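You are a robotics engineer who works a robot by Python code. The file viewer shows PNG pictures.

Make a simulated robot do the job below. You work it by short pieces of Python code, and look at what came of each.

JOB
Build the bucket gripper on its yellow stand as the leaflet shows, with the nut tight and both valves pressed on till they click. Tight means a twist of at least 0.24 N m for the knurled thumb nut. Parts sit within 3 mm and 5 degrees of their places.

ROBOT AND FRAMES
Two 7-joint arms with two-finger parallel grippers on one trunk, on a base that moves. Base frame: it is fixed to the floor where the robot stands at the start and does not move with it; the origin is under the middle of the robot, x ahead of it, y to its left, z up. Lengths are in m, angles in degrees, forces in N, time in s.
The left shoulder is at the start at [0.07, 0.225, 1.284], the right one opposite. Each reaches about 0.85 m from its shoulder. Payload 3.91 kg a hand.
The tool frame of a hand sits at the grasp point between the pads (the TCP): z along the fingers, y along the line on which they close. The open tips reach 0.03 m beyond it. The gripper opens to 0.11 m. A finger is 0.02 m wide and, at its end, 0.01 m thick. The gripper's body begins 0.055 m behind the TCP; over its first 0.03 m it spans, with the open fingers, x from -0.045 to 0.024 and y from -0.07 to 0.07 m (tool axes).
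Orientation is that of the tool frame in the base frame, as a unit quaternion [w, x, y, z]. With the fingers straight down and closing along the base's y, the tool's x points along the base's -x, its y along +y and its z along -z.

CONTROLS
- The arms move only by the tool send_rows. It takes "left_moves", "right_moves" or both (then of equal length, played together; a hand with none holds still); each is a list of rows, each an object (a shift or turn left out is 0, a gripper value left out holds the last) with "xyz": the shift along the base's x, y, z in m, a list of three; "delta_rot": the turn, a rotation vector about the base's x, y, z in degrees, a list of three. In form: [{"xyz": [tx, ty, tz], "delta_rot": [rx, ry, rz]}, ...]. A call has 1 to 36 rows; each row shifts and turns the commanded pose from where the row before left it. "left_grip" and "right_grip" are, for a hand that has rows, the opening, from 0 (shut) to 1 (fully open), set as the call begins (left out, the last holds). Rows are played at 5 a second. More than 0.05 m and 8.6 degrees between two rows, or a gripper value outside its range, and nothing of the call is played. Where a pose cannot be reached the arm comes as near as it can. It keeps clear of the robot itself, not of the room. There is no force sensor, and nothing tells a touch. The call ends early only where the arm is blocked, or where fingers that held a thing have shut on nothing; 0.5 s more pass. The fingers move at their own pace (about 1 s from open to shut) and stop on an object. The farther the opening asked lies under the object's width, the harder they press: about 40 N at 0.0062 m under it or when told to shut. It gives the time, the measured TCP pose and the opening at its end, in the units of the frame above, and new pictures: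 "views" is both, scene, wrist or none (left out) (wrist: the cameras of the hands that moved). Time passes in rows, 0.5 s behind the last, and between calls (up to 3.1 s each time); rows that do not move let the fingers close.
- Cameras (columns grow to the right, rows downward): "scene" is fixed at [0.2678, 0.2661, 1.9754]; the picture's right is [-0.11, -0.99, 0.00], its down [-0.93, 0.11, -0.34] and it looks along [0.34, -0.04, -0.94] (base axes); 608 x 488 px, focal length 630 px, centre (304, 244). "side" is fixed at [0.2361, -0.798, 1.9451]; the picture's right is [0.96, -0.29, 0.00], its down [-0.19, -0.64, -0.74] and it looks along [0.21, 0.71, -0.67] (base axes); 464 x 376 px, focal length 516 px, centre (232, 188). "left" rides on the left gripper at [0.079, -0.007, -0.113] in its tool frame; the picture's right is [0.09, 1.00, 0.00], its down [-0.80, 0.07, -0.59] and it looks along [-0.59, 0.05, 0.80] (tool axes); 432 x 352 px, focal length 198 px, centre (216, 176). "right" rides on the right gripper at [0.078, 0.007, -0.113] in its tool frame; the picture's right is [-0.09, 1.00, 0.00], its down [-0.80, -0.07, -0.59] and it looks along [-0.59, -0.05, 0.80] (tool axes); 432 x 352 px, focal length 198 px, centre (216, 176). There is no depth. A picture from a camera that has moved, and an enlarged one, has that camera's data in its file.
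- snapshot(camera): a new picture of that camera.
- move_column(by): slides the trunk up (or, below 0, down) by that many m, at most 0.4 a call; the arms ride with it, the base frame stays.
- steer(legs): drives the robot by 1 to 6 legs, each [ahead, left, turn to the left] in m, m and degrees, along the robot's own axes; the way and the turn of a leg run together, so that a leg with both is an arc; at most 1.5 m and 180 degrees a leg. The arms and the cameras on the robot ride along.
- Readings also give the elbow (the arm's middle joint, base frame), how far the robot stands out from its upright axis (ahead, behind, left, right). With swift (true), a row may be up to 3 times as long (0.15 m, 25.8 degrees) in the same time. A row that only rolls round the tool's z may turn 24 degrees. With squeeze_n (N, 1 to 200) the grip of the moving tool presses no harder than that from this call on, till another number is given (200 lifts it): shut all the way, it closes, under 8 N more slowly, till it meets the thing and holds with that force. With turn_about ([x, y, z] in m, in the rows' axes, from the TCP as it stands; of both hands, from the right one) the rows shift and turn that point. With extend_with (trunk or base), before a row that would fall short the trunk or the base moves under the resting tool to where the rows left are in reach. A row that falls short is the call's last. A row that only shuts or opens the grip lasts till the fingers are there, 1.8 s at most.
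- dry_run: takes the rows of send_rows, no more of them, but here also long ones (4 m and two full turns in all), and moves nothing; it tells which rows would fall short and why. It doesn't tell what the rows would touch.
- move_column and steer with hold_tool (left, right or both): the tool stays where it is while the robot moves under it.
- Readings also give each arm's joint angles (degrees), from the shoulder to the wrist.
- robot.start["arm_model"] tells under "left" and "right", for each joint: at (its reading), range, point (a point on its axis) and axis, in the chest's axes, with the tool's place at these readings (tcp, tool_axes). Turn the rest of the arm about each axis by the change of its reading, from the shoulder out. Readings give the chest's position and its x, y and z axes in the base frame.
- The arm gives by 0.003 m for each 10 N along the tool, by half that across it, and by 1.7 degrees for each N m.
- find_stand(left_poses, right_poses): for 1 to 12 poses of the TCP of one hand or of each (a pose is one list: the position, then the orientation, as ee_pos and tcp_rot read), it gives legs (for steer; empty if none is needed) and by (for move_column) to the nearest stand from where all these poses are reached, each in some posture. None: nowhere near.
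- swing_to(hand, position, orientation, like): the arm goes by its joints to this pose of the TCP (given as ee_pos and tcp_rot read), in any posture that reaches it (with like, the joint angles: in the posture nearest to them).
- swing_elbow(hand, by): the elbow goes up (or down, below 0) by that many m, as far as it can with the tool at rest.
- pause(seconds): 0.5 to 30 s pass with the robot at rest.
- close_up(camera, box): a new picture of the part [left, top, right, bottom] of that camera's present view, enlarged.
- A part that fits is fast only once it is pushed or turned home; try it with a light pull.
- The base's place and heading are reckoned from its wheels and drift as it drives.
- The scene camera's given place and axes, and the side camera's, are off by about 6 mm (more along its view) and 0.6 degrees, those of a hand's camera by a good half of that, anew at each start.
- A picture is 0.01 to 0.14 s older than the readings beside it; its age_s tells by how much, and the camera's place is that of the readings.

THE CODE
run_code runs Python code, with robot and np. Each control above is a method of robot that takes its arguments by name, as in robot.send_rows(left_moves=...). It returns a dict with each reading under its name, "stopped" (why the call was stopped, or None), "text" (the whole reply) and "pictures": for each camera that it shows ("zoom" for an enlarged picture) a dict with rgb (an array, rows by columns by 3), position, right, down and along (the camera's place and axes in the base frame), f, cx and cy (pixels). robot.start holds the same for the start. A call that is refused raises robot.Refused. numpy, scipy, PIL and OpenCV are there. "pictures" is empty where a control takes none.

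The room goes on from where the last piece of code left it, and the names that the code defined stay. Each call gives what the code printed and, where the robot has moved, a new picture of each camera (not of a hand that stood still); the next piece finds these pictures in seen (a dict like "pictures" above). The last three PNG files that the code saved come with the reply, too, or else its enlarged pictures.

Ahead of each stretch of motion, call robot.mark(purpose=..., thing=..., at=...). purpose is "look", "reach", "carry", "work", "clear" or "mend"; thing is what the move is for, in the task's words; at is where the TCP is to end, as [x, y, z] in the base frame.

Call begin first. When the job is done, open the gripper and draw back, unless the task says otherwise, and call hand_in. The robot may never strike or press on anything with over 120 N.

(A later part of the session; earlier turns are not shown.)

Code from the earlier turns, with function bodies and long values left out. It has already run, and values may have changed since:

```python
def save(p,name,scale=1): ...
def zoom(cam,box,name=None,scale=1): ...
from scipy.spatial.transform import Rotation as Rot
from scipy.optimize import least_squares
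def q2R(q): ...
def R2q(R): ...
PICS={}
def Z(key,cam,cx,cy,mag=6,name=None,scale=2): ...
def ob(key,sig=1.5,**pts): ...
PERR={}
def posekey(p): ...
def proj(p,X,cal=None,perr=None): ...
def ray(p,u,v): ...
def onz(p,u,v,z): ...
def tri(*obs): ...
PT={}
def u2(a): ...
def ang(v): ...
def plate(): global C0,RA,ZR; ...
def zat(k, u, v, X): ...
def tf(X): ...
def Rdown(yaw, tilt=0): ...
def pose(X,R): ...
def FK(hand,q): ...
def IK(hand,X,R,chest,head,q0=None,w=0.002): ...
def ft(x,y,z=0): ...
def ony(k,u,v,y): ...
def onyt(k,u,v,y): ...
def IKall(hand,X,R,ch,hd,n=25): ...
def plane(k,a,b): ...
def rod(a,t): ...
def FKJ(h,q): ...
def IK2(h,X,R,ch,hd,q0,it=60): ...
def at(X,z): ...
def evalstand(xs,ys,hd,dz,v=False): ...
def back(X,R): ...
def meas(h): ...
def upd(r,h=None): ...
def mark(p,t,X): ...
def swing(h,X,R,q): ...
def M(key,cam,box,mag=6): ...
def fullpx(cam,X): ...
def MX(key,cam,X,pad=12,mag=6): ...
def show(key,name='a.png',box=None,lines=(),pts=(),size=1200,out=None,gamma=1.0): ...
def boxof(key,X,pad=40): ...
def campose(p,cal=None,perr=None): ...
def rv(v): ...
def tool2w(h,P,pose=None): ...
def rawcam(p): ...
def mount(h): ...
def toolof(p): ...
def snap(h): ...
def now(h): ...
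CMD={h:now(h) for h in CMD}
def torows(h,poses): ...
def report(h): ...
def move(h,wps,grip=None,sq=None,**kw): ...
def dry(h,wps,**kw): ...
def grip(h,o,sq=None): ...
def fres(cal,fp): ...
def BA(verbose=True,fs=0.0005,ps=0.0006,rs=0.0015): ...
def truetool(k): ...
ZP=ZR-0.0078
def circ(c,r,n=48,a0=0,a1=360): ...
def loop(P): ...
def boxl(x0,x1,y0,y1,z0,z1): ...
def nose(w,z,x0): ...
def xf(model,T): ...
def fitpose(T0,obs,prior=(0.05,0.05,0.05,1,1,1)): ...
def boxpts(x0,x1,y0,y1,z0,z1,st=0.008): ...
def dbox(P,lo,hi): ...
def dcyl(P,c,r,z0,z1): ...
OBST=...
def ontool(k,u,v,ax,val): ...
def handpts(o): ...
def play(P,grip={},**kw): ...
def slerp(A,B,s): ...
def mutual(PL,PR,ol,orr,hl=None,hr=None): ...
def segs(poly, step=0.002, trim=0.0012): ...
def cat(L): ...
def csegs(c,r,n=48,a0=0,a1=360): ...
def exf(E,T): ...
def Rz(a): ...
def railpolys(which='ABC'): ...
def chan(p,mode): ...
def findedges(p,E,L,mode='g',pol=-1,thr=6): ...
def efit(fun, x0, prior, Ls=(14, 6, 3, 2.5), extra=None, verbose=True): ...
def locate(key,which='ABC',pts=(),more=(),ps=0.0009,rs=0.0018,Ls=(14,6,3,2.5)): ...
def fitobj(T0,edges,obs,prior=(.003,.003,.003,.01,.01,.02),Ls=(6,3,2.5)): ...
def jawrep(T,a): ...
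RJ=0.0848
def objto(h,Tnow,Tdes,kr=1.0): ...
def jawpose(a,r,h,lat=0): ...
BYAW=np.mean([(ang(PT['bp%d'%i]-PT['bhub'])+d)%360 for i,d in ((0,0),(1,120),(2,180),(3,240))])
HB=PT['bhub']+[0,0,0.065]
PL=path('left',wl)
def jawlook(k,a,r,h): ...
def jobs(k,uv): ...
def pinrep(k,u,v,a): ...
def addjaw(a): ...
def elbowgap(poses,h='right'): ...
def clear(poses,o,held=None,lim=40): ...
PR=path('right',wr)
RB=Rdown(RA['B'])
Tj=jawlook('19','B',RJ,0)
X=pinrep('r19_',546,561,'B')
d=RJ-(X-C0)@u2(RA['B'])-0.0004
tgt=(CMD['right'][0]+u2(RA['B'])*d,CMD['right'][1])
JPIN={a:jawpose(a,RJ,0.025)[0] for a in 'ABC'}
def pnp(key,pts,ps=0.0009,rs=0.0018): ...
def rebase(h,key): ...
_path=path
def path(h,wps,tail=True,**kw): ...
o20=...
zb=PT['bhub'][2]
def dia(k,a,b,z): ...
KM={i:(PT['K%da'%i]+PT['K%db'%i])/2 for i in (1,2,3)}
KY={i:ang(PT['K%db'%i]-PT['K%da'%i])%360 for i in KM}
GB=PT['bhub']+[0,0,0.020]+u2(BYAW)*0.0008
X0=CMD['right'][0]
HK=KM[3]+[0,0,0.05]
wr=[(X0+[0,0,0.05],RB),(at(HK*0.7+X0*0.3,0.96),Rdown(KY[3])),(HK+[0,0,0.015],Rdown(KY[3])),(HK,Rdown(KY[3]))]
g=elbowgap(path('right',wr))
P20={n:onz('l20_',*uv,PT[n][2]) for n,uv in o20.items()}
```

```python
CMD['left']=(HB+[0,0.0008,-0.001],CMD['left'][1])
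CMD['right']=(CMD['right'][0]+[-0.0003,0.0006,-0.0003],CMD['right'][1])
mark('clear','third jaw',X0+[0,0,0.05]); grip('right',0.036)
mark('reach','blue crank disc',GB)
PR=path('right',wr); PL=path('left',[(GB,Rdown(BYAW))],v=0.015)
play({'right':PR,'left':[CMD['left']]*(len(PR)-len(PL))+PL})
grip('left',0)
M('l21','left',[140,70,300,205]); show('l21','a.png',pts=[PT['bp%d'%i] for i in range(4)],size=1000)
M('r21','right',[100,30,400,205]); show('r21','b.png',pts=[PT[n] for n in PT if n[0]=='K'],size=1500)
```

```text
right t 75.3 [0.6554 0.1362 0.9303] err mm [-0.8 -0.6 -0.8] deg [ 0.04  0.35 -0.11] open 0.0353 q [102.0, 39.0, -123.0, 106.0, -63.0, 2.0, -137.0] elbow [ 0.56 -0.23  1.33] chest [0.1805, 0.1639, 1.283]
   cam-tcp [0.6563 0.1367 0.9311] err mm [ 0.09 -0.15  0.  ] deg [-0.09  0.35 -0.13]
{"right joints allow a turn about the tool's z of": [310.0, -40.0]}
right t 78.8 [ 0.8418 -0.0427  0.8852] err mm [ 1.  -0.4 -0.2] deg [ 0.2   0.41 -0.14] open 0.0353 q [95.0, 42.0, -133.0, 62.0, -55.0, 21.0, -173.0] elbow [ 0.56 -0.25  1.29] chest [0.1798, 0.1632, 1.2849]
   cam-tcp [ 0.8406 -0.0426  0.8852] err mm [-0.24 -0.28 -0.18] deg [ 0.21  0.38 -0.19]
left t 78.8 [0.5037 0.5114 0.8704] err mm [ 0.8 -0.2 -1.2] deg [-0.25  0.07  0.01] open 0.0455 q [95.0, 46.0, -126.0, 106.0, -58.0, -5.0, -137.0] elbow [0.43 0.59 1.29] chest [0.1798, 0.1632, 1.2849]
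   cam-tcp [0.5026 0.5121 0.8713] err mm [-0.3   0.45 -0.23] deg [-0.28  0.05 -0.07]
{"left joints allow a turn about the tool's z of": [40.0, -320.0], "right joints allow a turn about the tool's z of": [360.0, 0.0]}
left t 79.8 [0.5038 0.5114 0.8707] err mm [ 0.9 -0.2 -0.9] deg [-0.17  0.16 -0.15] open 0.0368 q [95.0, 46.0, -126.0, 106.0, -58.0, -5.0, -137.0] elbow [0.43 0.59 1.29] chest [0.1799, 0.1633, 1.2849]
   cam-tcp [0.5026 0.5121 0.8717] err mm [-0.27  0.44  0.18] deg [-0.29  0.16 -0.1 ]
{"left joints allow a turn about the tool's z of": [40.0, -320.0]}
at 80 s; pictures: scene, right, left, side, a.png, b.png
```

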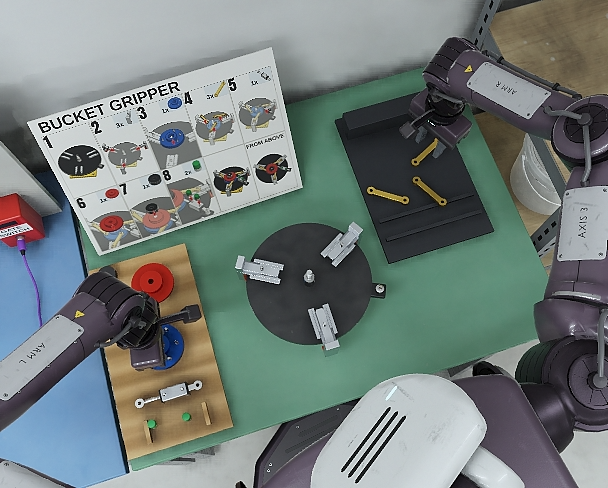

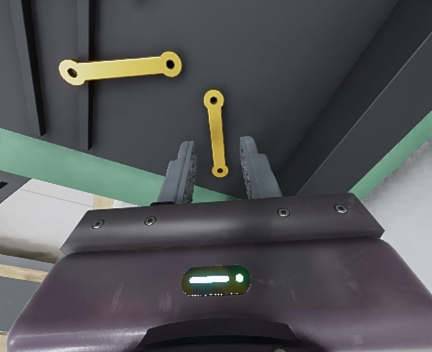

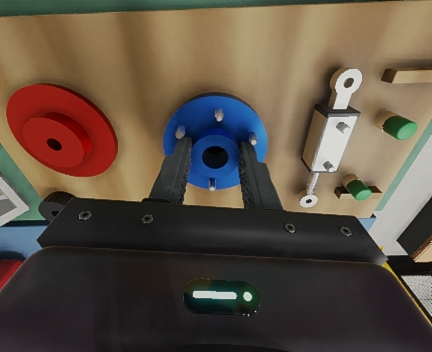

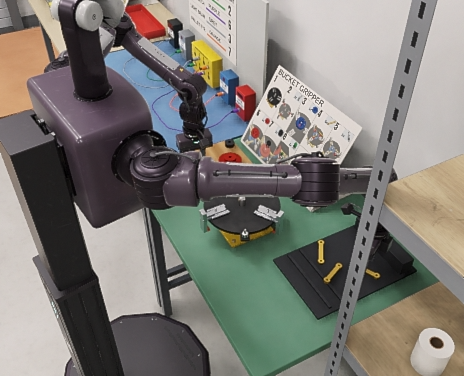

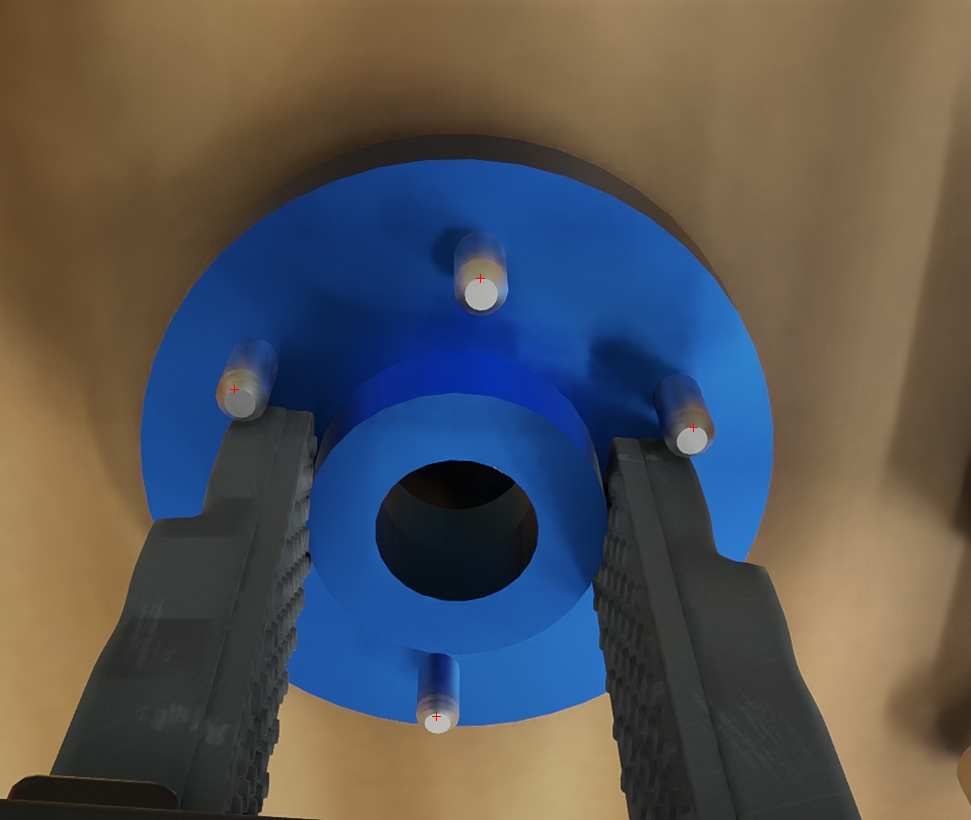

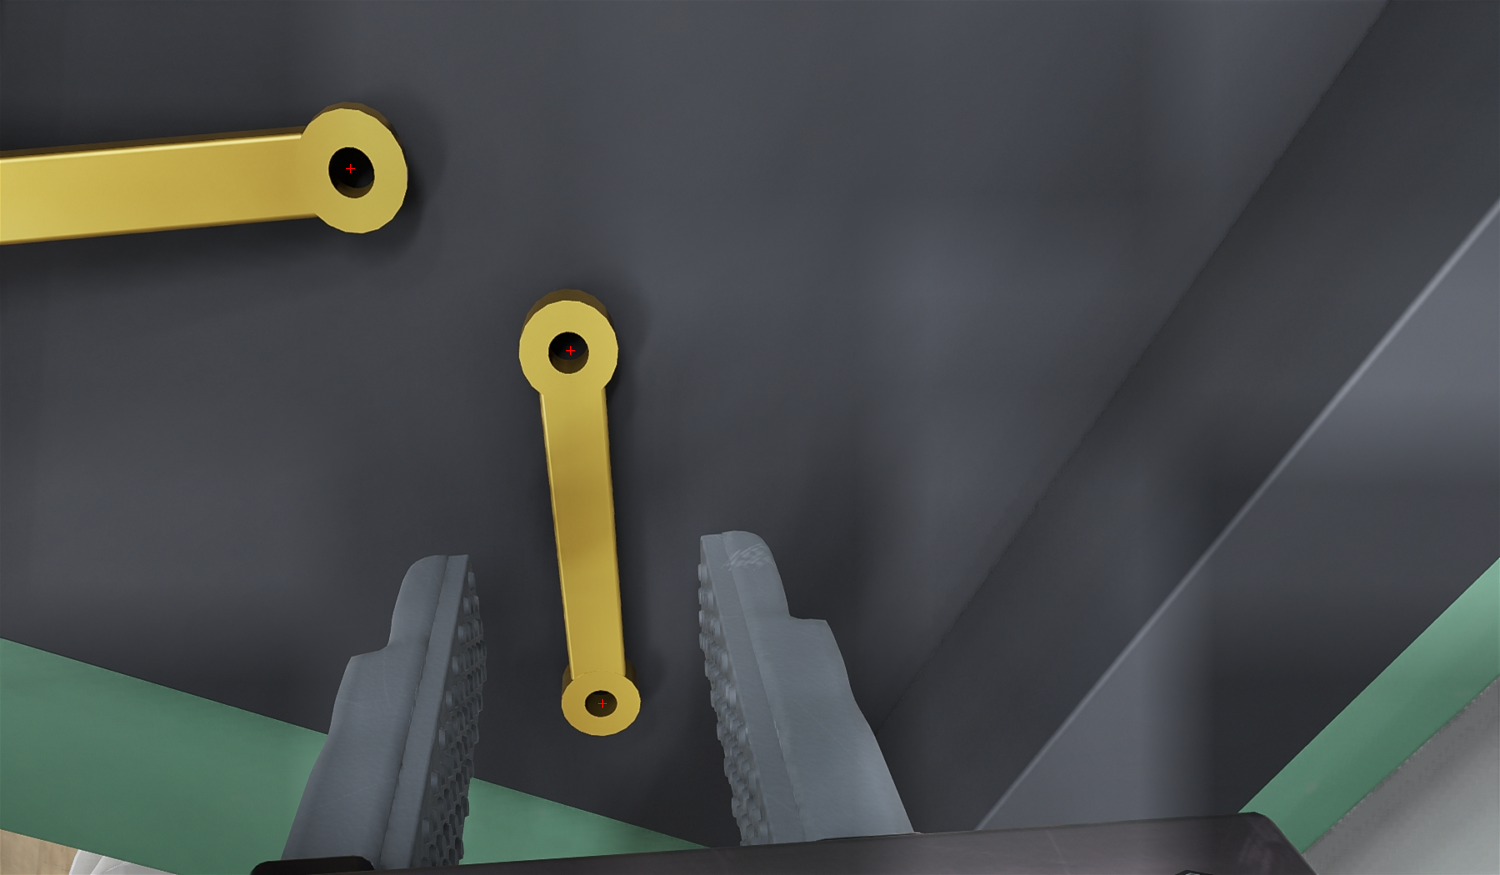

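```python
TH2=-58.55; RBl=Rdown(TH2+180)
BH=np.vstack([circ([0.0008,0,z],.0425,36) for z in (0.032,0.044)])
H1=at(C0+u2(TH2+180)*0.0003,ZP+0.028+0.044)
wl=[(GB+[0,0,0.06],Rdown(BYAW)),(at(GB*0.7+H1*0.3,1.01),Rdown(BYAW+8)),(at(H1,1.035),RBl),(at(H1,1.012),RBl)]
PL=path('left',wl,v=0.035,tail=False,blend=0.012)+[(at(H1,z),RBl) for z in (1.006,0.998,0.989,0.982,H1[2]+0.0012,H1[2])]
c=clear(PL,0.037,BH); r=robot.dry_run(left_moves=torows('left',PL)); print(r['text'])
if min(c.values())>5 and 'every row is in reach' in r['text']:
    mark('carry','blue crank disc',at(C0,ZP+0.044)); play({'left':PL})
    def crank(T): return [T[0]+T[1]@(u2(a)*0.031+[0,0,0.024]) for a in (180,60,0,-60)]
    Tb=(at(C0,ZP+0.028),Rz(TH2))
    M('l22','left',[80,10,360,205]); locate('l22'); show('l22','a.png',lines=[railpolys()],pts=crank(Tb)+[PT['stud']],size=1500)
    MX('s22','scene',C0,42); show('s22','b.png',pts=crank(Tb)+[PT['stud']],size=800)
```

```text
clear {'fingers-table': 31.0, 'fingers-plate': 33.8, 'fingers-stud': 13.5, 'fingers-jawC': 39.1, 'held-table': 17.0, 'held-plate': 19.8, 'held-stud': 24.5, 'held-jawA': 20.8, 'held-jawC': 20.7, 'held-jawB': 20.3}
every row is in reach
left t 85.0 [0.575  0.2314 0.9768] err mm [-0.   1.3 -0. ] deg [ 0.16  0.04 -0.02] open 0.0368 q [106.0, -1.0, -114.0, 96.0, -65.0, 13.0, -71.0] elbow [0.53 0.37 1.36] chest [0.1812, 0.1623, 1.2837]
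   cam-tcp [0.5754 0.2325 0.9779] err mm [0.38 2.39 1.08] deg [0.17 0.11 0.06]
{"left joints allow a turn about the tool's z of": [120.0, -250.0]}
  edges [(5, 58, -0.04, 0.09), (50, 58, 0.24, 0.24), (36, 58, 0.1, 0.19), (39, 58, 0.28, 0.4), (53, 58, 0.57, 0.58), (19, 58, 0.07, 0.16)]
  located l22 [-0.5  -1.75 -0.96] [-0.06 -0.   -0.02] sd [0.22 0.22 0.2 ]
  true-cmd mm [-0.09  0.54  0.05] deg [0.11 0.11 0.04]
at 85 s; pictures: scene, left, side, a.png, b.png
```

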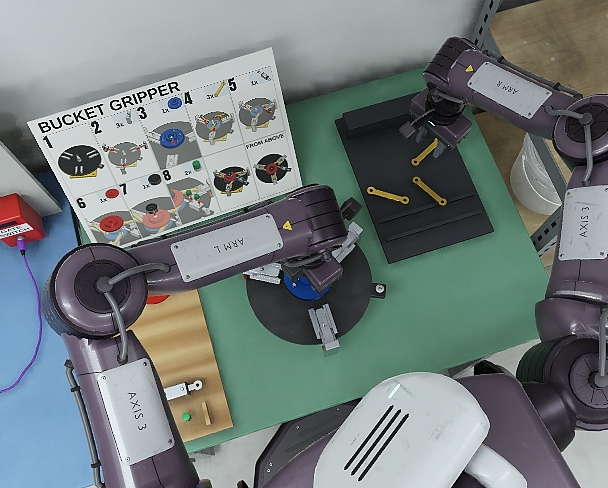

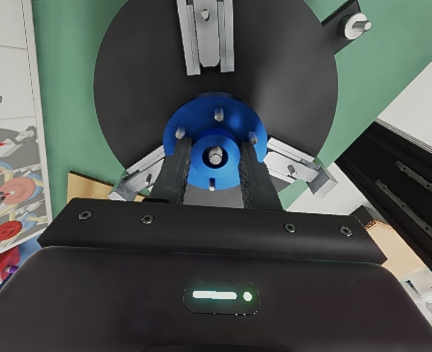

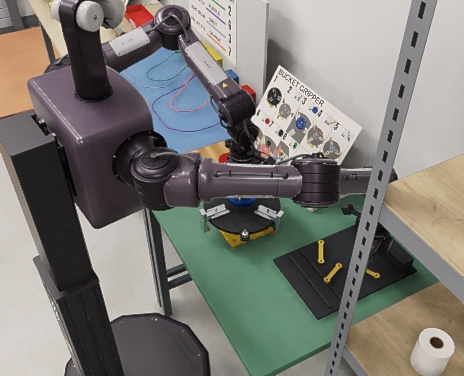

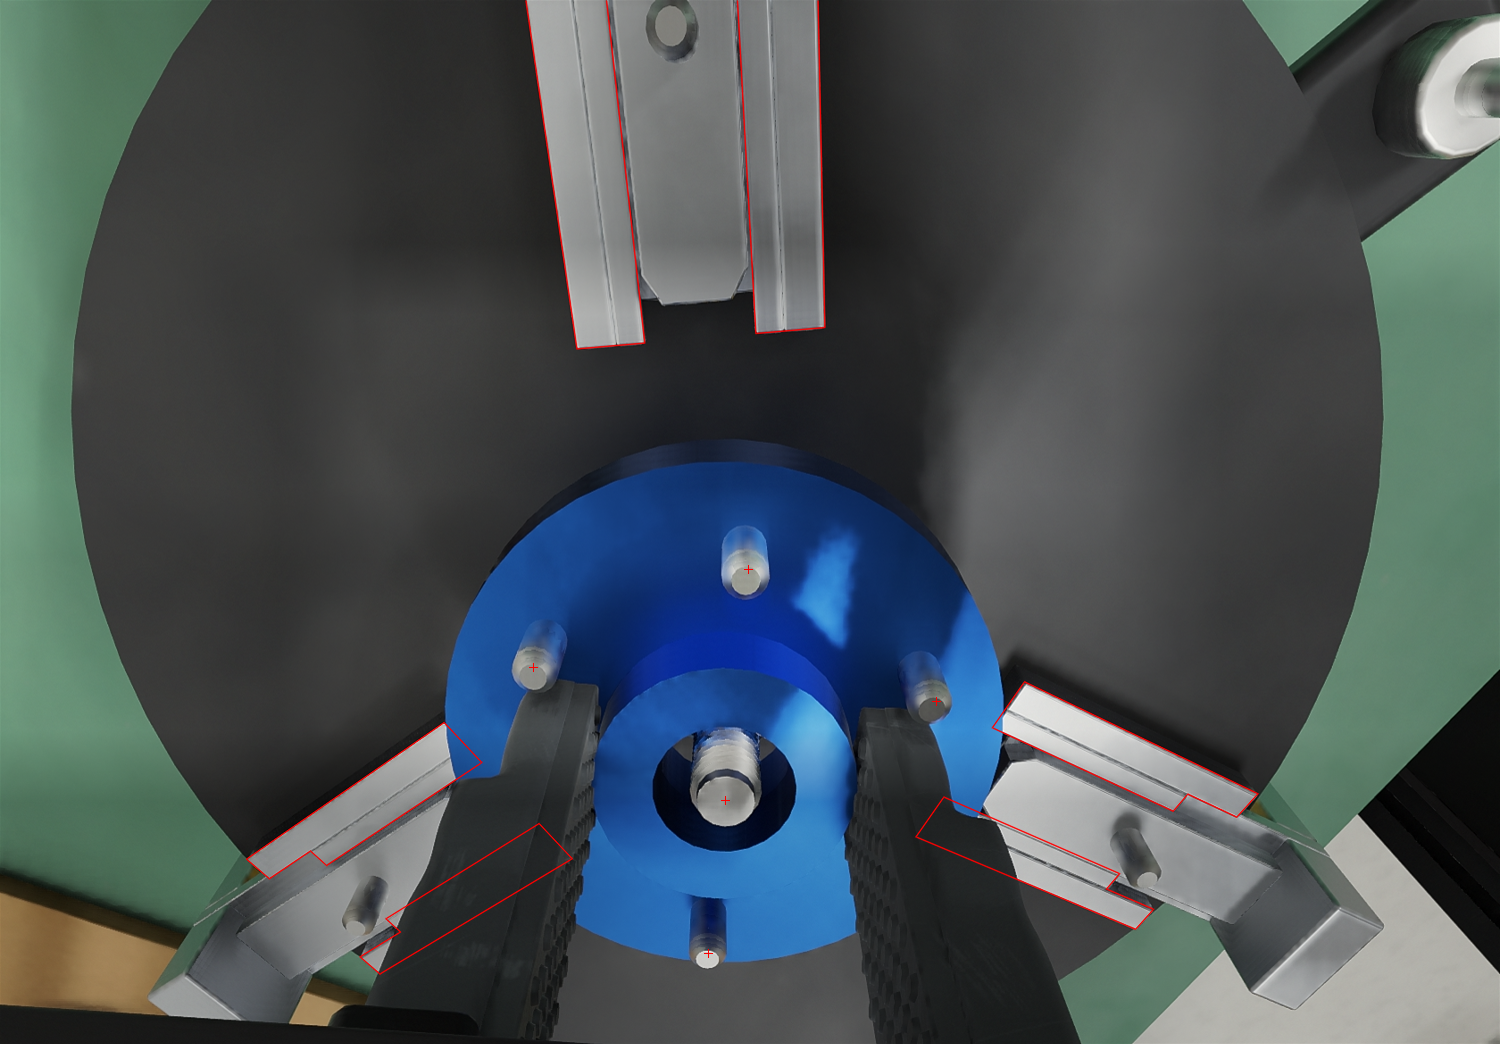

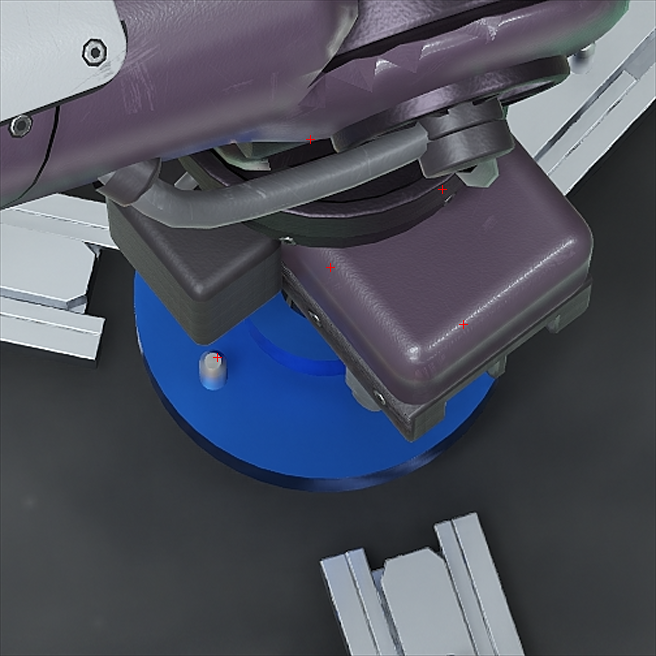

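```python
def cobs(k,uv): return [(k,tuple(u2(a)*31+[0,0,24]),u) for a,u in zip((180,60,0,-60),uv)]
obs=cobs('l22_',[(707,959),(533,676),(746,581),(931,708)])+[('s22_',(-31,0,24),(211,359))]
Tb=fitpose(Tb,obs,(.003,.003,.001,.005,.01,.02)); print((Tb[0]-at(C0,ZP))*1000,np.degrees(Rot.from_matrix(Rz(TH2).T@Tb[1]).as_rotvec()))
for a,uv in dict(B=(671,24),A=(355,927),C=(1146,880)).items(): pinrep('l22_',*uv,a)
wp=[objto('left',Tb,(at(C0,ZP+h),Rz(TH2)),0.8) for h in (0.0262,0.018,-0.0006)]
if np.linalg.norm((Tb[0]-C0)[:2])<0.0025:
    mark('carry','blue crank disc',wp[-1][0])
    move('left',wp,v=0.006,blend=0)
    Tb=(at(C0,ZP),Rz(TH2))
    M('l23','left',[60,0,380,205]); locate('l23'); show('l23','a.png',lines=[railpolys()],pts=crank(Tb)+[PT['stud']],size=1500)
```

```text
res [-1. -0. -1. -0. -0. -1.  1.  1.  1.  2.]
[-0.4457  1.3177 27.797 ] [0.1685 0.0161 0.0089]
B pin r 84.92 lat 0.29
A pin r 84.29 lat 0.77
C pin r 84.39 lat -0.43
left t 86.9 [0.5756 0.2292 0.9489] err mm [0.  0.3 0.5] deg [ 0.08 -0.11 -0.01] open 0.0368 q [102.0, -3.0, -116.0, 94.0, -63.0, 10.0, -71.0] elbow [0.54 0.37 1.34] chest [0.1812, 0.1624, 1.2837]
   cam-tcp [0.575  0.2295 0.9508] err mm [-0.53  0.62  2.35] deg [ 0.18 -0.05  0.06]
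{"left joints allow a turn about the tool's z of": [120.0, -250.0]}
  edges [(0, 58, None, None), (55, 58, 0.14, 0.15), (35, 58, 0.08, 0.16), (37, 58, 0.17, 0.4), (54, 58, 0.56, 0.57), (17, 58, 0.04, 0.09)]
  located l23 [ 0.39 -0.49 -1.27] [-0.01 -0.03 -0.01] sd [0.16 0.18 0.17]
  true-cmd mm [-0.07  0.12  1.04] deg [ 0.17 -0.08  0.05]
at 87 s; pictures: scene, left, side, a.png
```

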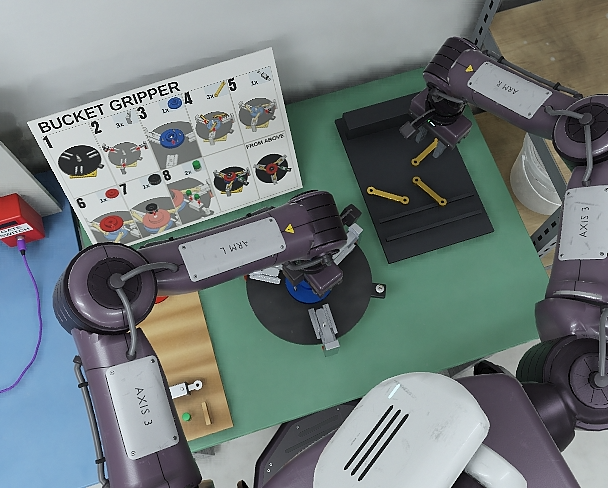

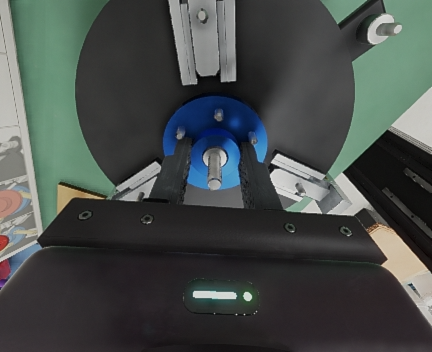

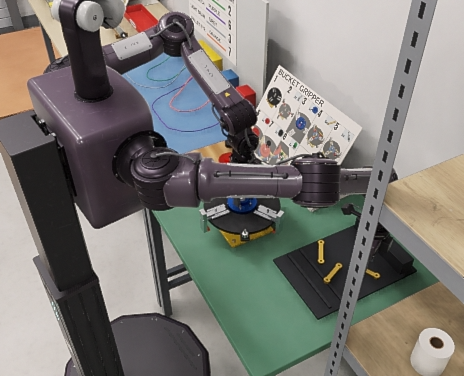

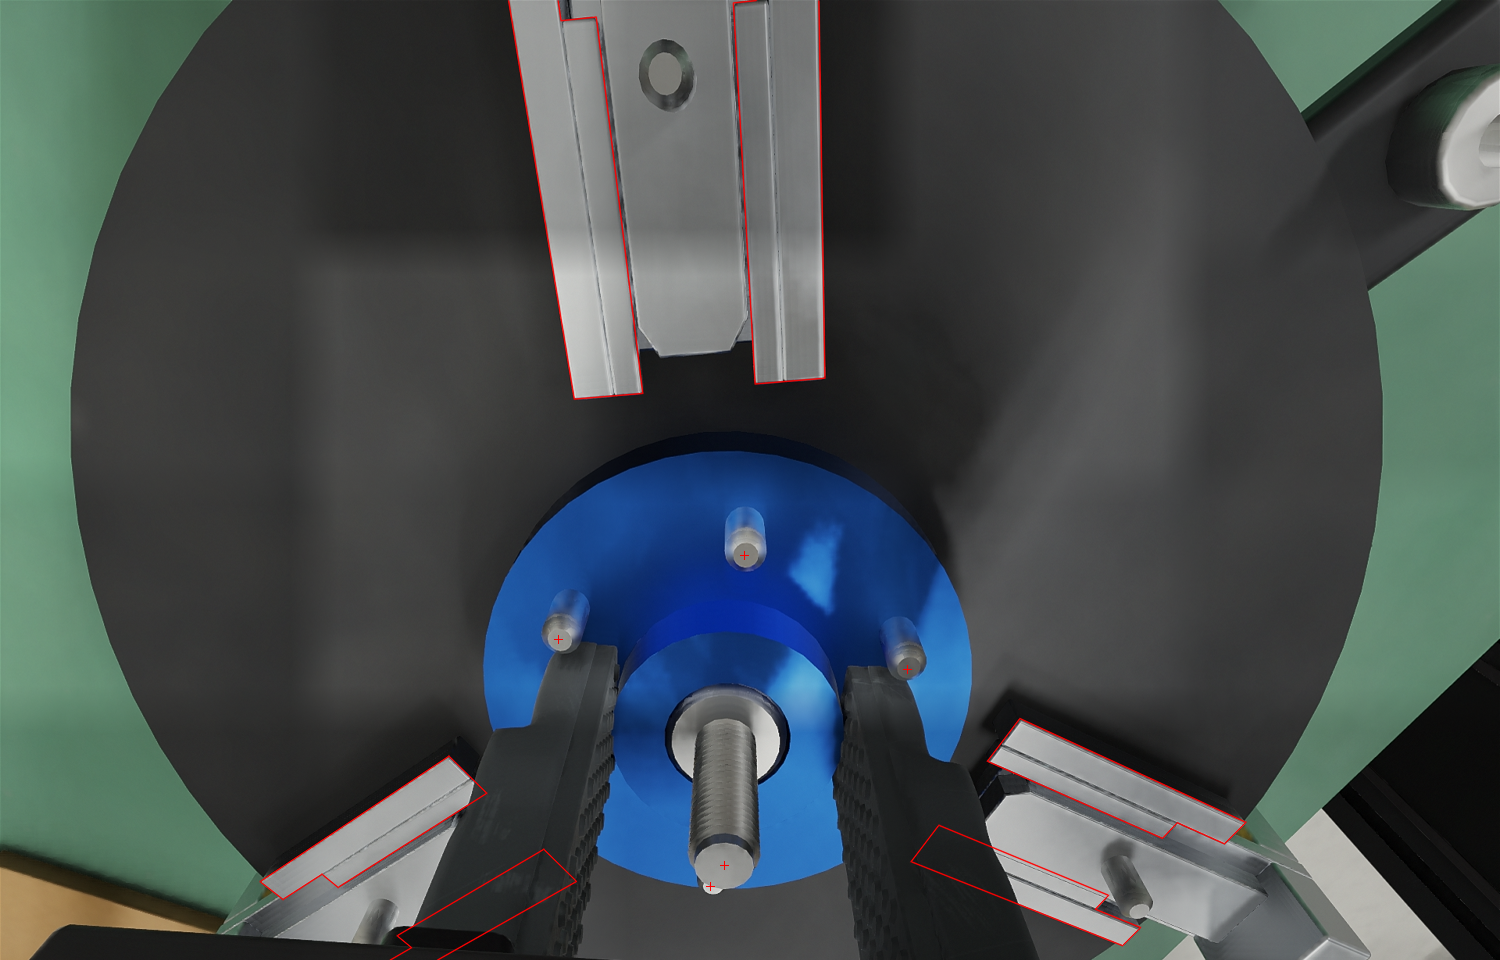

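```python
pnp('r21',[('r21_',PT[n],uv) for n,uv in dict(K3a=(568.5,353),K3b=(601,703.5),K2a=(351.5,172.5)).items()])
zk=PT['K3a'][2]; print('hole',dia('r21_',(548,353),(589,353),zk),'eye',dia('r21_',(519,353),(618,351),zk),'bar',dia('r21_',(549,500),(613,495),zk),'pin',dia('l23_',(639,74),(694,76),ZP+0.022),dia('l23_',(648,73),(683,74),ZP+0.0244))
CY=ang(PT['eyeB']-PT['eyeR'])%360; CM=PT['eyeR']+u2(CY)*0.064; HCy=at(CM,0.8275+0.034+0.048); RCy=Rdown(CY); print(CY,CM)
X0=CMD['left'][0]
wl=[(at(X0,1.01),RBl),(at(HCy*0.9+X0*0.1,0.99),Rdown(CY-25)),(HCy+[0,0,0.015],RCy),(HCy,RCy)]
GK={i:KM[i]+[0,0,-0.008+0.0013+0.03] for i in KM}
PL=path('left',wl); PR=path('right',[(GK[3],Rdown(KY[3]))],v=0.01)
c=clear(PL,0.046); PR=[CMD['right']]*(len(PL)-len(PR))+PR
r=robot.dry_run(left_moves=torows('left',PL),right_moves=torows('right',PR)); print(len(PL),r['text'])
if min(c.values())>3 and 'every row is in reach' in r['text']:
    mark('clear','blue crank disc',at(X0,1.01)); grip('left',0.046)
    mark('reach','first link',GK[3]); play({'left':PL,'right':PR})
    grip('right',0)
    M('r24','right',[160,80,280,205]); show('r24','a.png',pts=[PT['K3a'],PT['K3b']],size=900)
    MX('s24','scene',list(JPIN.values())+[PT['anchor']],10); show('s24','b.png',pts=list(JPIN.values())+crank(Tb)+[PT['anchor']],size=1500)
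```

```text
pnp [-0.16  0.56  0.7 ] [ 0.01 -0.    0.02] [ 0. -0.  0.  0. -1. -0.]
  true-cmd mm [0.07 0.51 0.4 ] deg [ 0.22  0.4  -0.18]
hole 6.6 eye 16.0 bar 11.3 pin 6.1 3.8
280.9618149198278 [0.4174 0.4871 0.8426]
clear {'fingers-plate': 17.0, 'fingers-stud': 17.7, 'fingers-jawA': 28.3, 'fingers-jawC': 24.7}
25 every row is in reach
left t 87.8 [0.5754 0.2291 0.9487] err mm [-0.2  0.2  0.3] deg [ 0.24 -0.06 -0.01] open 0.0456 q [102.0, -3.0, -116.0, 94.0, -63.0, 10.0, -71.0] elbow [0.54 0.37 1.34] chest [0.181, 0.1623, 1.2838]
   cam-tcp [0.5748 0.2293 0.9505] err mm [-0.8   0.44  2.14] deg [0.19 0.04 0.05]
{"left joints allow a turn about the tool's z of": [120.0, -250.0]}
left t 93.6 [0.4185 0.4865 0.9103] err mm [ 1.1 -0.6  0.8] deg [-0.03  0.32  0.32] open 0.0456 q [94.0, 60.0, -119.0, 127.0, -68.0, -14.0, 56.0] elbow [0.37 0.63 1.28] chest [0.1802, 0.1627, 1.2842]
   cam-tcp [0.4184 0.4869 0.9118] err mm [ 1.   -0.28  2.27] deg [-0.03  0.17  0.38]
right t 93.6 [ 0.8418 -0.043   0.8589] err mm [ 1.  -0.7  0.2] deg [ 0.2   0.41 -0.14] open 0.0353 q [91.0, 40.0, -133.0, 58.0, -52.0, 22.0, -173.0] elbow [ 0.57 -0.24  1.28] chest [0.1802, 0.1627, 1.2842]
   cam-tcp [ 0.8407 -0.0436  0.8585] err mm [-0.08 -1.25 -0.13] deg [ 0.17  0.51 -0.17]
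{"left joints allow a turn about the tool's z of": [230.0, -120.0], "right joints allow a turn about the tool's z of": [360.0, 0.0]}
right t 94.4 [ 0.8408 -0.0425  0.8593] err mm [-0.  -0.2  0.6] deg [ 0.25  0.51 -0.14] open 0.0098 q [91.0, 40.0, -133.0, 58.0, -53.0, 22.0, -173.0] elbow [ 0.57 -0.24  1.28] chest [0.1802, 0.1628, 1.2842]
   cam-tcp [ 0.8401 -0.0432  0.8586] err mm [-0.71 -0.84 -0.07] deg [ 0.17  0.58 -0.17]
{"right joints allow a turn about the tool's z of": [360.0, 0.0]}
at 94 s; pictures: scene, right, left, side, a.png, b.png
```

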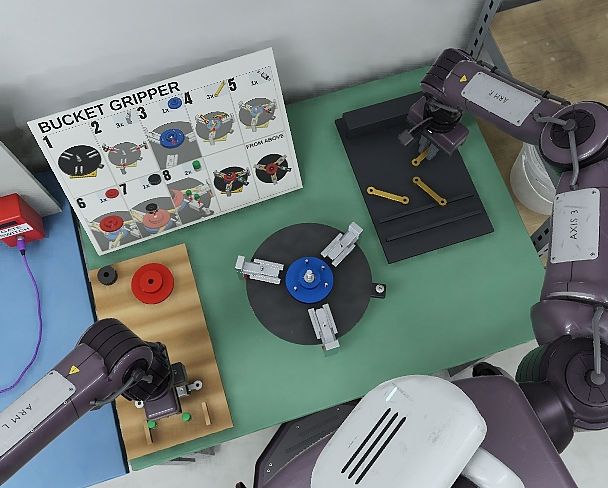

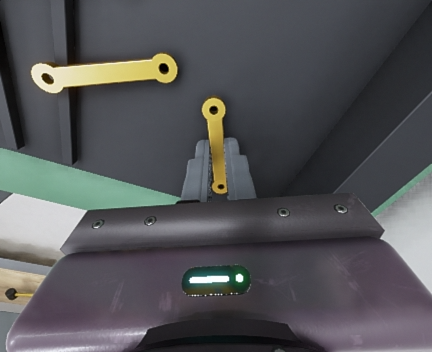

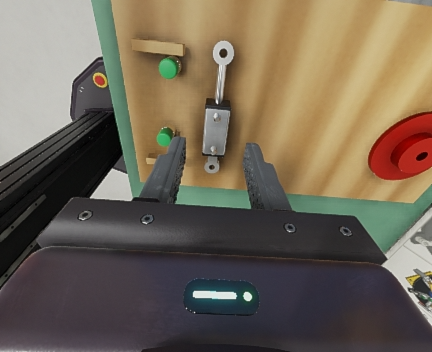

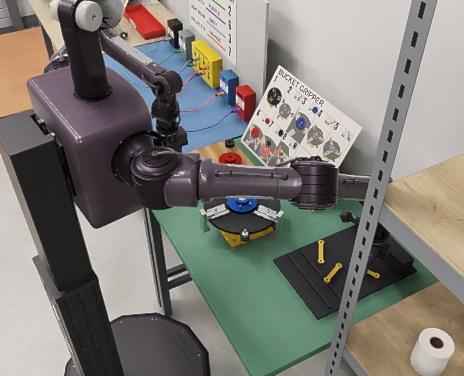

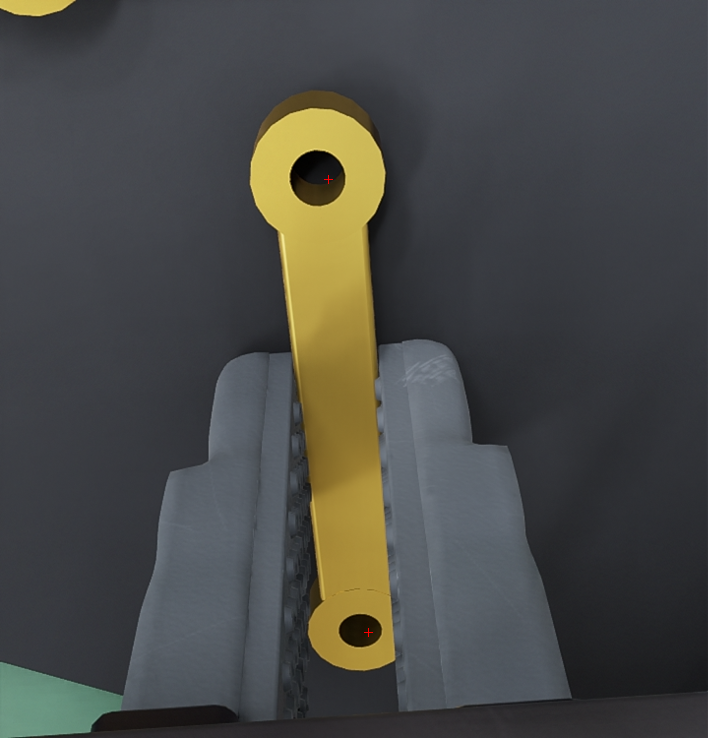

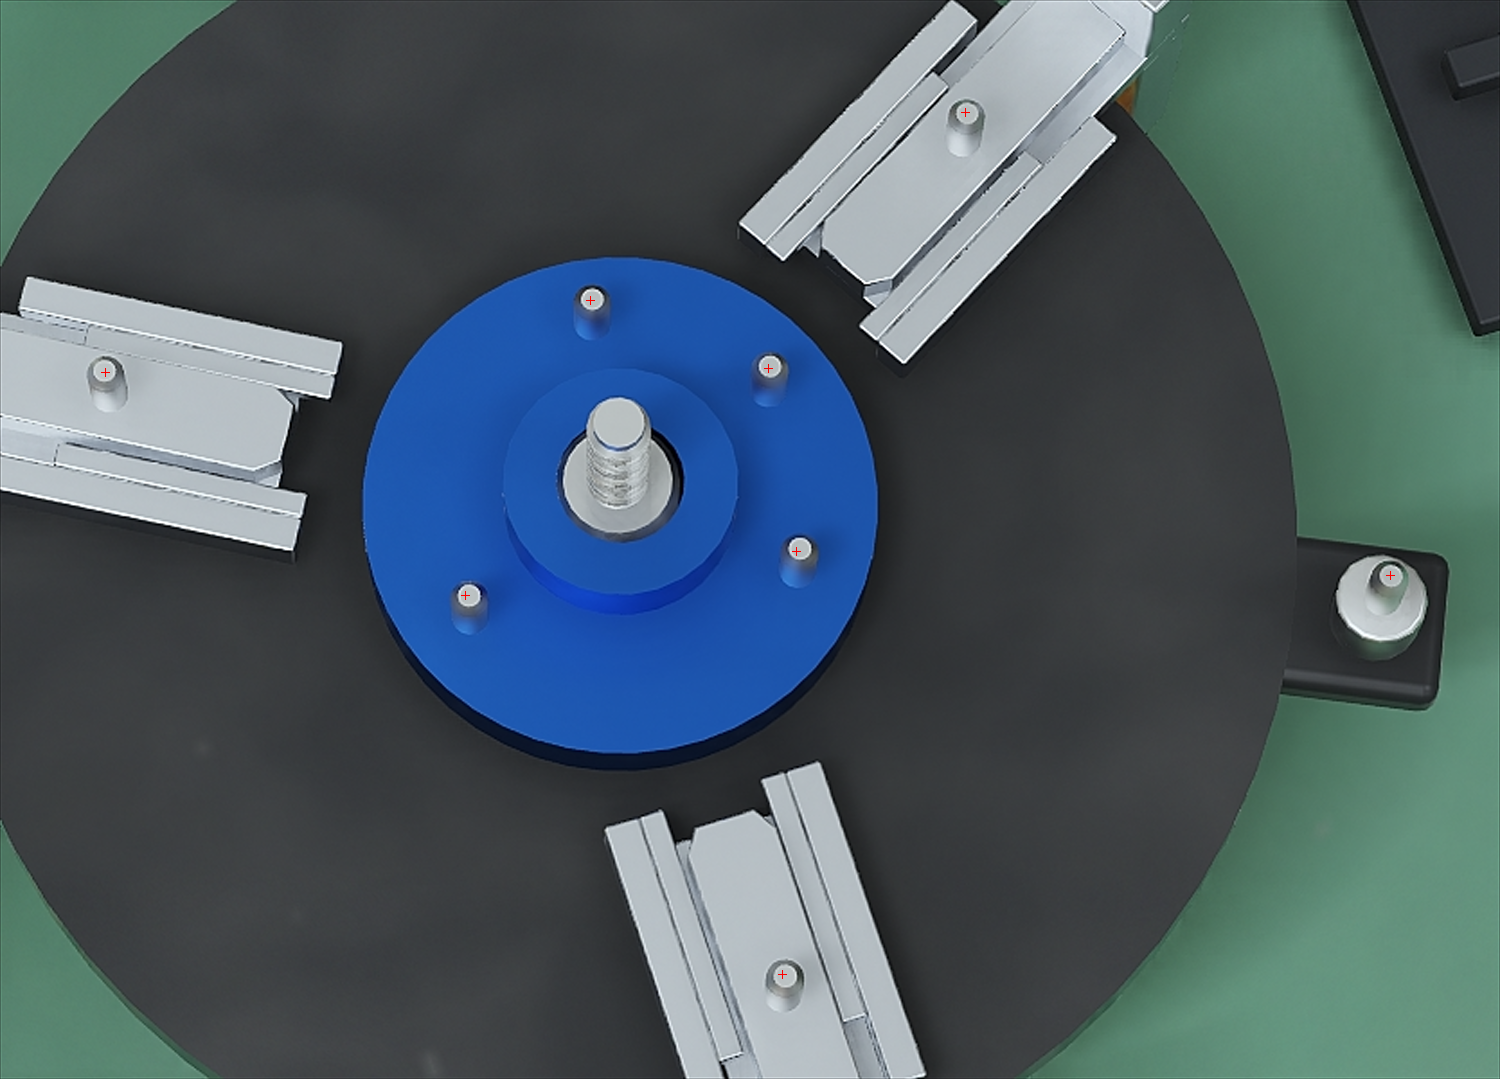

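```python
ZPIN=ZP+0.0243
PIN={n:onz('s24_',u+0.3,v+0.3,ZPIN) for n,(u,v) in dict(JA=(105.5,372),JB=(966,112),JC=(784.5,975),pA=(469,595),pB=(592.5,299),pY=(770,366),pC=(799.5,548.5),an=(1391,575)).items()}
def pinsum():
    for a in 'ABC': d=PIN['J'+a]-PIN['p'+a]; print(a,round(np.linalg.norm(d)*1000,2),round(ang(d),2),'r',round(np.linalg.norm((PIN['J'+a]-C0)[:2])*1000,2))
    d=PIN['an']-PIN['pY']; print('cyl',round(np.linalg.norm(d)*1000,2),round(ang(d),2))
pinsum(); print(PIN['an']-PT['anchor'])
OBST['hub']=lambda P:dcyl(P,C0,.0194,ZP,ZP+.024)
OBST['pY']=lambda P:dcyl(P,PIN['pY'],.003,ZP,ZP+.024)
LK=0.0692
LINK=[circ([s*LK/2,0,0],r,32) for s in (1,-1) for r in (0.0033,0.008)]
LH=boxpts(-.043,.043,-.008,.008,.0233,.0313,.004)
def linkdes(a,yaw,h):
    # link frame: origin at the middle of the top face, x along the hand's yaw; h = height of its underside over the seat
    y=ang(PIN['J'+a]-PIN['p'+a]); y+=180*round((yaw-y)/180)
    return (at((PIN['J'+a]+PIN['p'+a])/2,ZP+0.020+h),Rz(y)),y
def linklook(k,T):
    M('r'+k,'right',[70,0,370,205]); locate('r'+k); show('r'+k,'a.png',[330,400,1470,1230],pts=PIN.values(),lines=[xf(LINK,T)],size=1300)
    P=np.vstack(xf(LINK,T)+[C0[None]])
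    MX('d'+k,'side',P,8); show('d'+k,'b.png',lines=[xf(LINK,T)],size=700)
    MX('s'+k,'scene',P,8); show('s'+k,'c.png',lines=[xf(LINK,T)],size=700)
TL,y=linkdes('B',291,0.0163); H=TL[0]+[0,0,0.0233]; G=CMD['right'][0]
wr=[(G+[0,0,0.04],Rdown(KY[3]-2)),(at(G*0.55+H*0.45,0.99),Rdown(y+5)),(H+[0,0,0.025],Rdown(y)),(H,Rdown(y))]
c=clear(path('right',wr,v=0.01),0.01,LH); g=elbowgap(path('right',wr)); print(g); r=dry('right',wr,v=0.035)
if g>25 and min(c.values())>2 and 'every row is in reach' in r['text']:
    mark('carry','first link',H-[0,0,0.0163]); move('right',wr,v=0.035); linklook('25',TL)
```

```text
A 69.93 51.2 r 84.9
B 69.28 -68.77 r 85.19
C 69.56 170.95 r 84.91
cyl 105.21 -115.96
[ 0.0002 -0.0002 -0.0004]
clear {'fingers-table': 11.4, 'fingers-plate': 21.4, 'fingers-stud': 31.7, 'fingers-jawB': 18.1, 'fingers-hub': 19.5, 'fingers-pY': 8.6, 'held-table': 10.1, 'held-plate': 20.1, 'held-stud': 16.2, 'held-jawB': 3.3, 'held-hub': 4.7, 'held-pY': 13.2}
44
16 rows: every row is in reach
right t 98.6 [0.6189 0.1968 0.9645] err mm [ 0.1 -1.3  0.1] deg [-0.12  0.64  0.21] open 0.0098 q [102.0, 31.0, -115.0, 108.0, -69.0, 4.0, -106.0] elbow [ 0.58 -0.19  1.33] chest [0.1794, 0.1645, 1.284]
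   cam-tcp [0.6198 0.1975 0.9632] err mm [ 1.01 -0.52 -1.24] deg [0.02 0.55 0.1 ]
{"right joints allow a turn about the tool's z of": [280.0, -70.0]}
  edges [(6, 58, -0.31, 0.38), (16, 58, 0.07, 0.14), (4, 58, 0.18, 0.18), (10, 58, 0.47, 0.66), (19, 58, 0.05, 0.17), (18, 58, 0.33, 0.33)]
  located r25 [-1.59 -0.61  0.74] [-0.05  0.06  0.11] sd [0.27 0.27 0.19]
  true-cmd mm [-0.54 -1.18 -0.46] deg [-0.02  0.6   0.21]
at 99 s; pictures: scene, right, side, a.png, b.png, c.png
```

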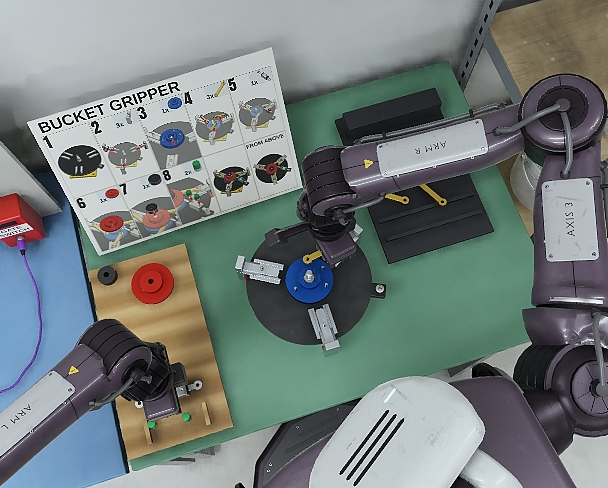

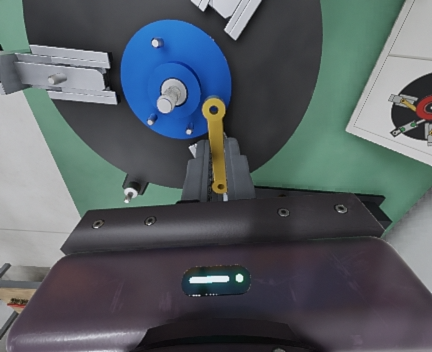

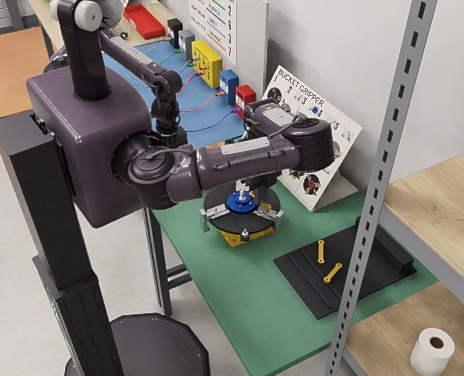

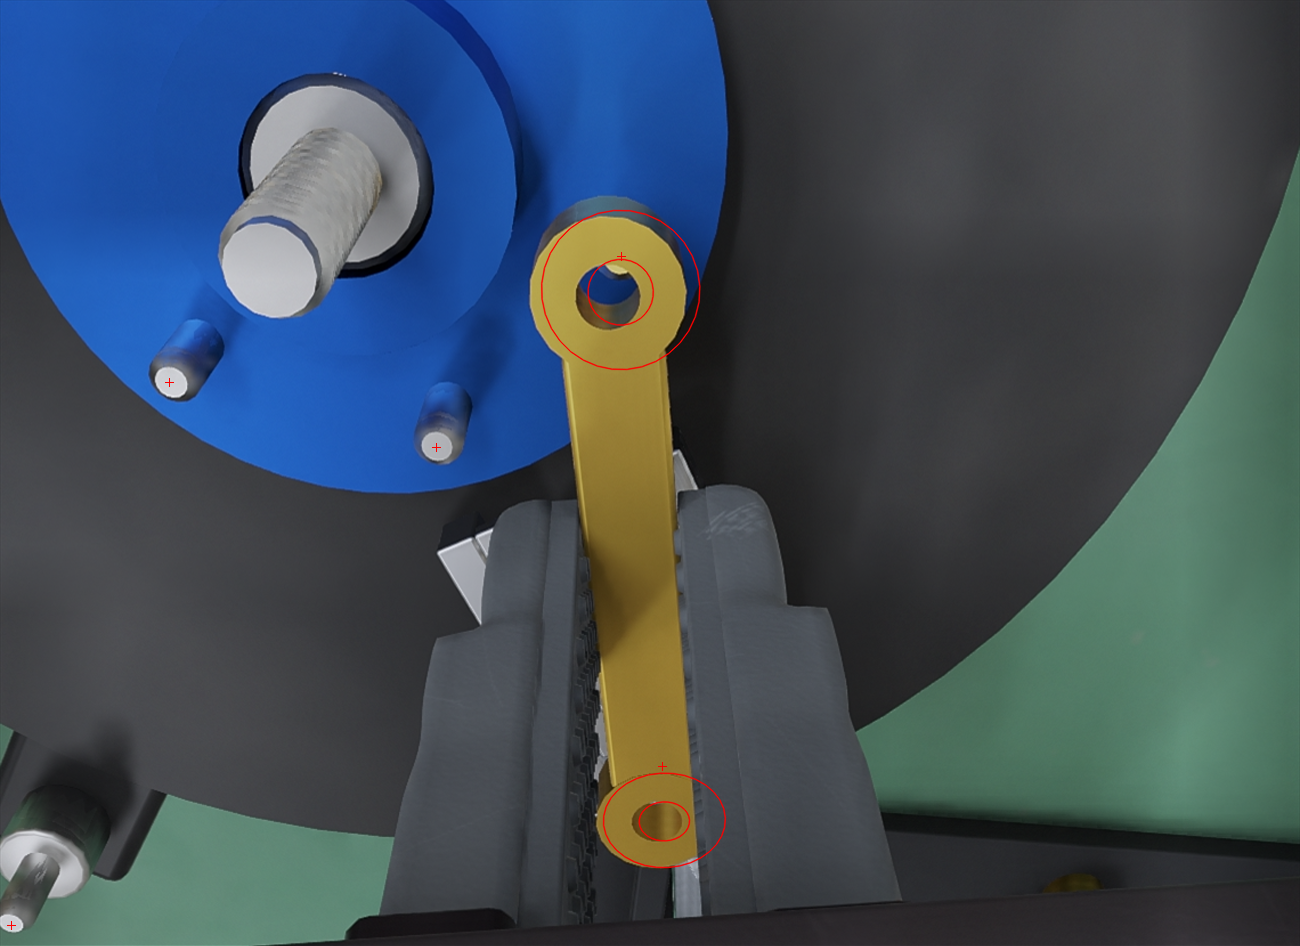

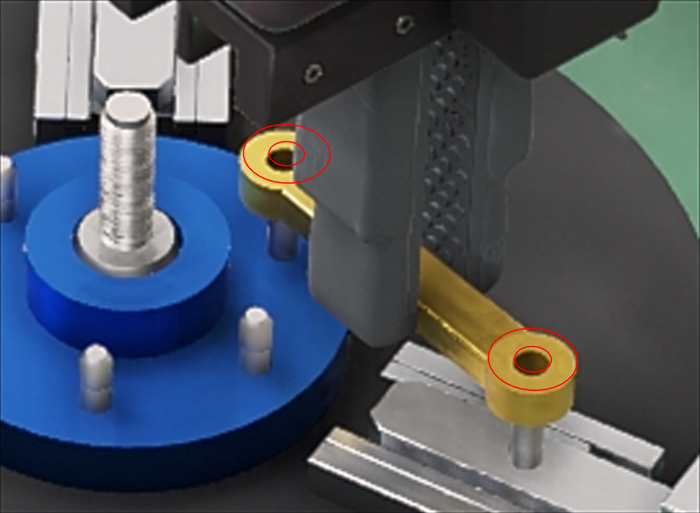

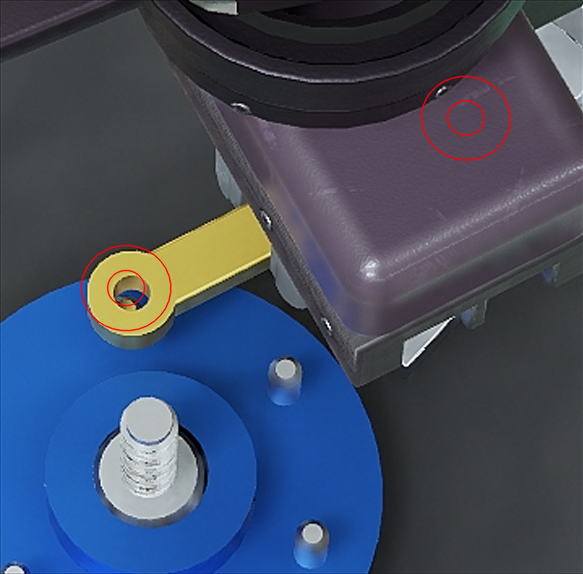

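```python
def lfit(T,obs):
    o=[(k,(s*LK*500,0,0),uv) for k,s,uv in obs]
    T2=fitpose(T,o,(.003,.003,.0006,.003,.003,.03))
    print('off mm',(T[1].T@(T2[0]-T[0])*1000).round(2),'deg',np.degrees(Rot.from_matrix(T[1].T@T2[1]).as_rotvec()).round(2)); return T2
locate('r25',pts=[('r25_',PIN['pC'],(171,382.5)),('r25_',PIN['pY'],(437,446)),('r25_',PIN['an'],(11,924)),('r25_',PT['stud'],(269,270))])
T2=lfit(TL,[('r25_',-1,(608,295.5)),('r25_',1,(656.5,822)),('d25_',-1,(283,158)),('d25_',1,(532,362)),('s25_',-1,(130.5,293.5))])
def lower(h,T2,des,hs,kr=1.0):
    return play({h:[objto(h,T2,des(x),kr) for x in hs]})
HS=(0.0150,0.0140,0.0128,0.0112,0.009,0.006,0.003,0.0005,-0.0008)
mark('carry','first link',H-[0,0,0.0163])
lower('right',T2,lambda h:linkdes('B',291,h)[0],HS)
TL,y=linkdes('B',291,0); linklook('26',TL)
```

```text
edges [(6, 58, -0.15, 0.16), (16, 58, 0.02, 0.1), (4, 58, 0.12, 0.12), (10, 58, 0.41, 0.47), (19, 58, -0.12, 0.2), (18, 58, 0.4, 0.4)]
  located r25 [-1.45 -0.38  0.72] [-0.12  0.1   0.1 ] sd [0.2  0.17 0.14]
  true-cmd mm [-0.5 -1.1 -0.4] deg [-0.1   0.65  0.2 ]
res [ 0.  0.  1.  0. -1. -0. -2.  1.  0.  0.]
off mm [ 0.25 -1.05 -0.16] deg [ 0.   -0.02  0.32]
right t 100.6 [0.6191 0.1974 0.9482] err mm [-0.5 -1.3  0.7] deg [-0.2   0.12  0.02] open 0.0098 q [101.0, 30.0, -117.0, 107.0, -67.0, 3.0, -106.0] elbow [ 0.58 -0.18  1.33] chest [0.1791, 0.1646, 1.2842]
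   cam-tcp [0.618  0.1973 0.9488] err mm [-1.64 -1.35  1.35] deg [-0.22  0.15 -0.08]
{"right joints allow a turn about the tool's z of": [280.0, -80.0]}
  edges [(5, 58, -0.11, 0.11), (15, 58, 0.11, 0.13), (1, 58, 0.68, 0.68), (11, 58, 0.24, 0.44), (14, 58, 0.06, 0.19), (12, 58, 0.68, 0.68)]
  located r26 [ 0.67  0.05 -0.55] [0.03 0.   0.12] sd [0.23 0.23 0.17]
  true-cmd mm [-0.82 -1.19  0.76] deg [-0.19  0.15  0.05]
at 101 s; pictures: scene, right, side, a.png, b.png, c.png
```

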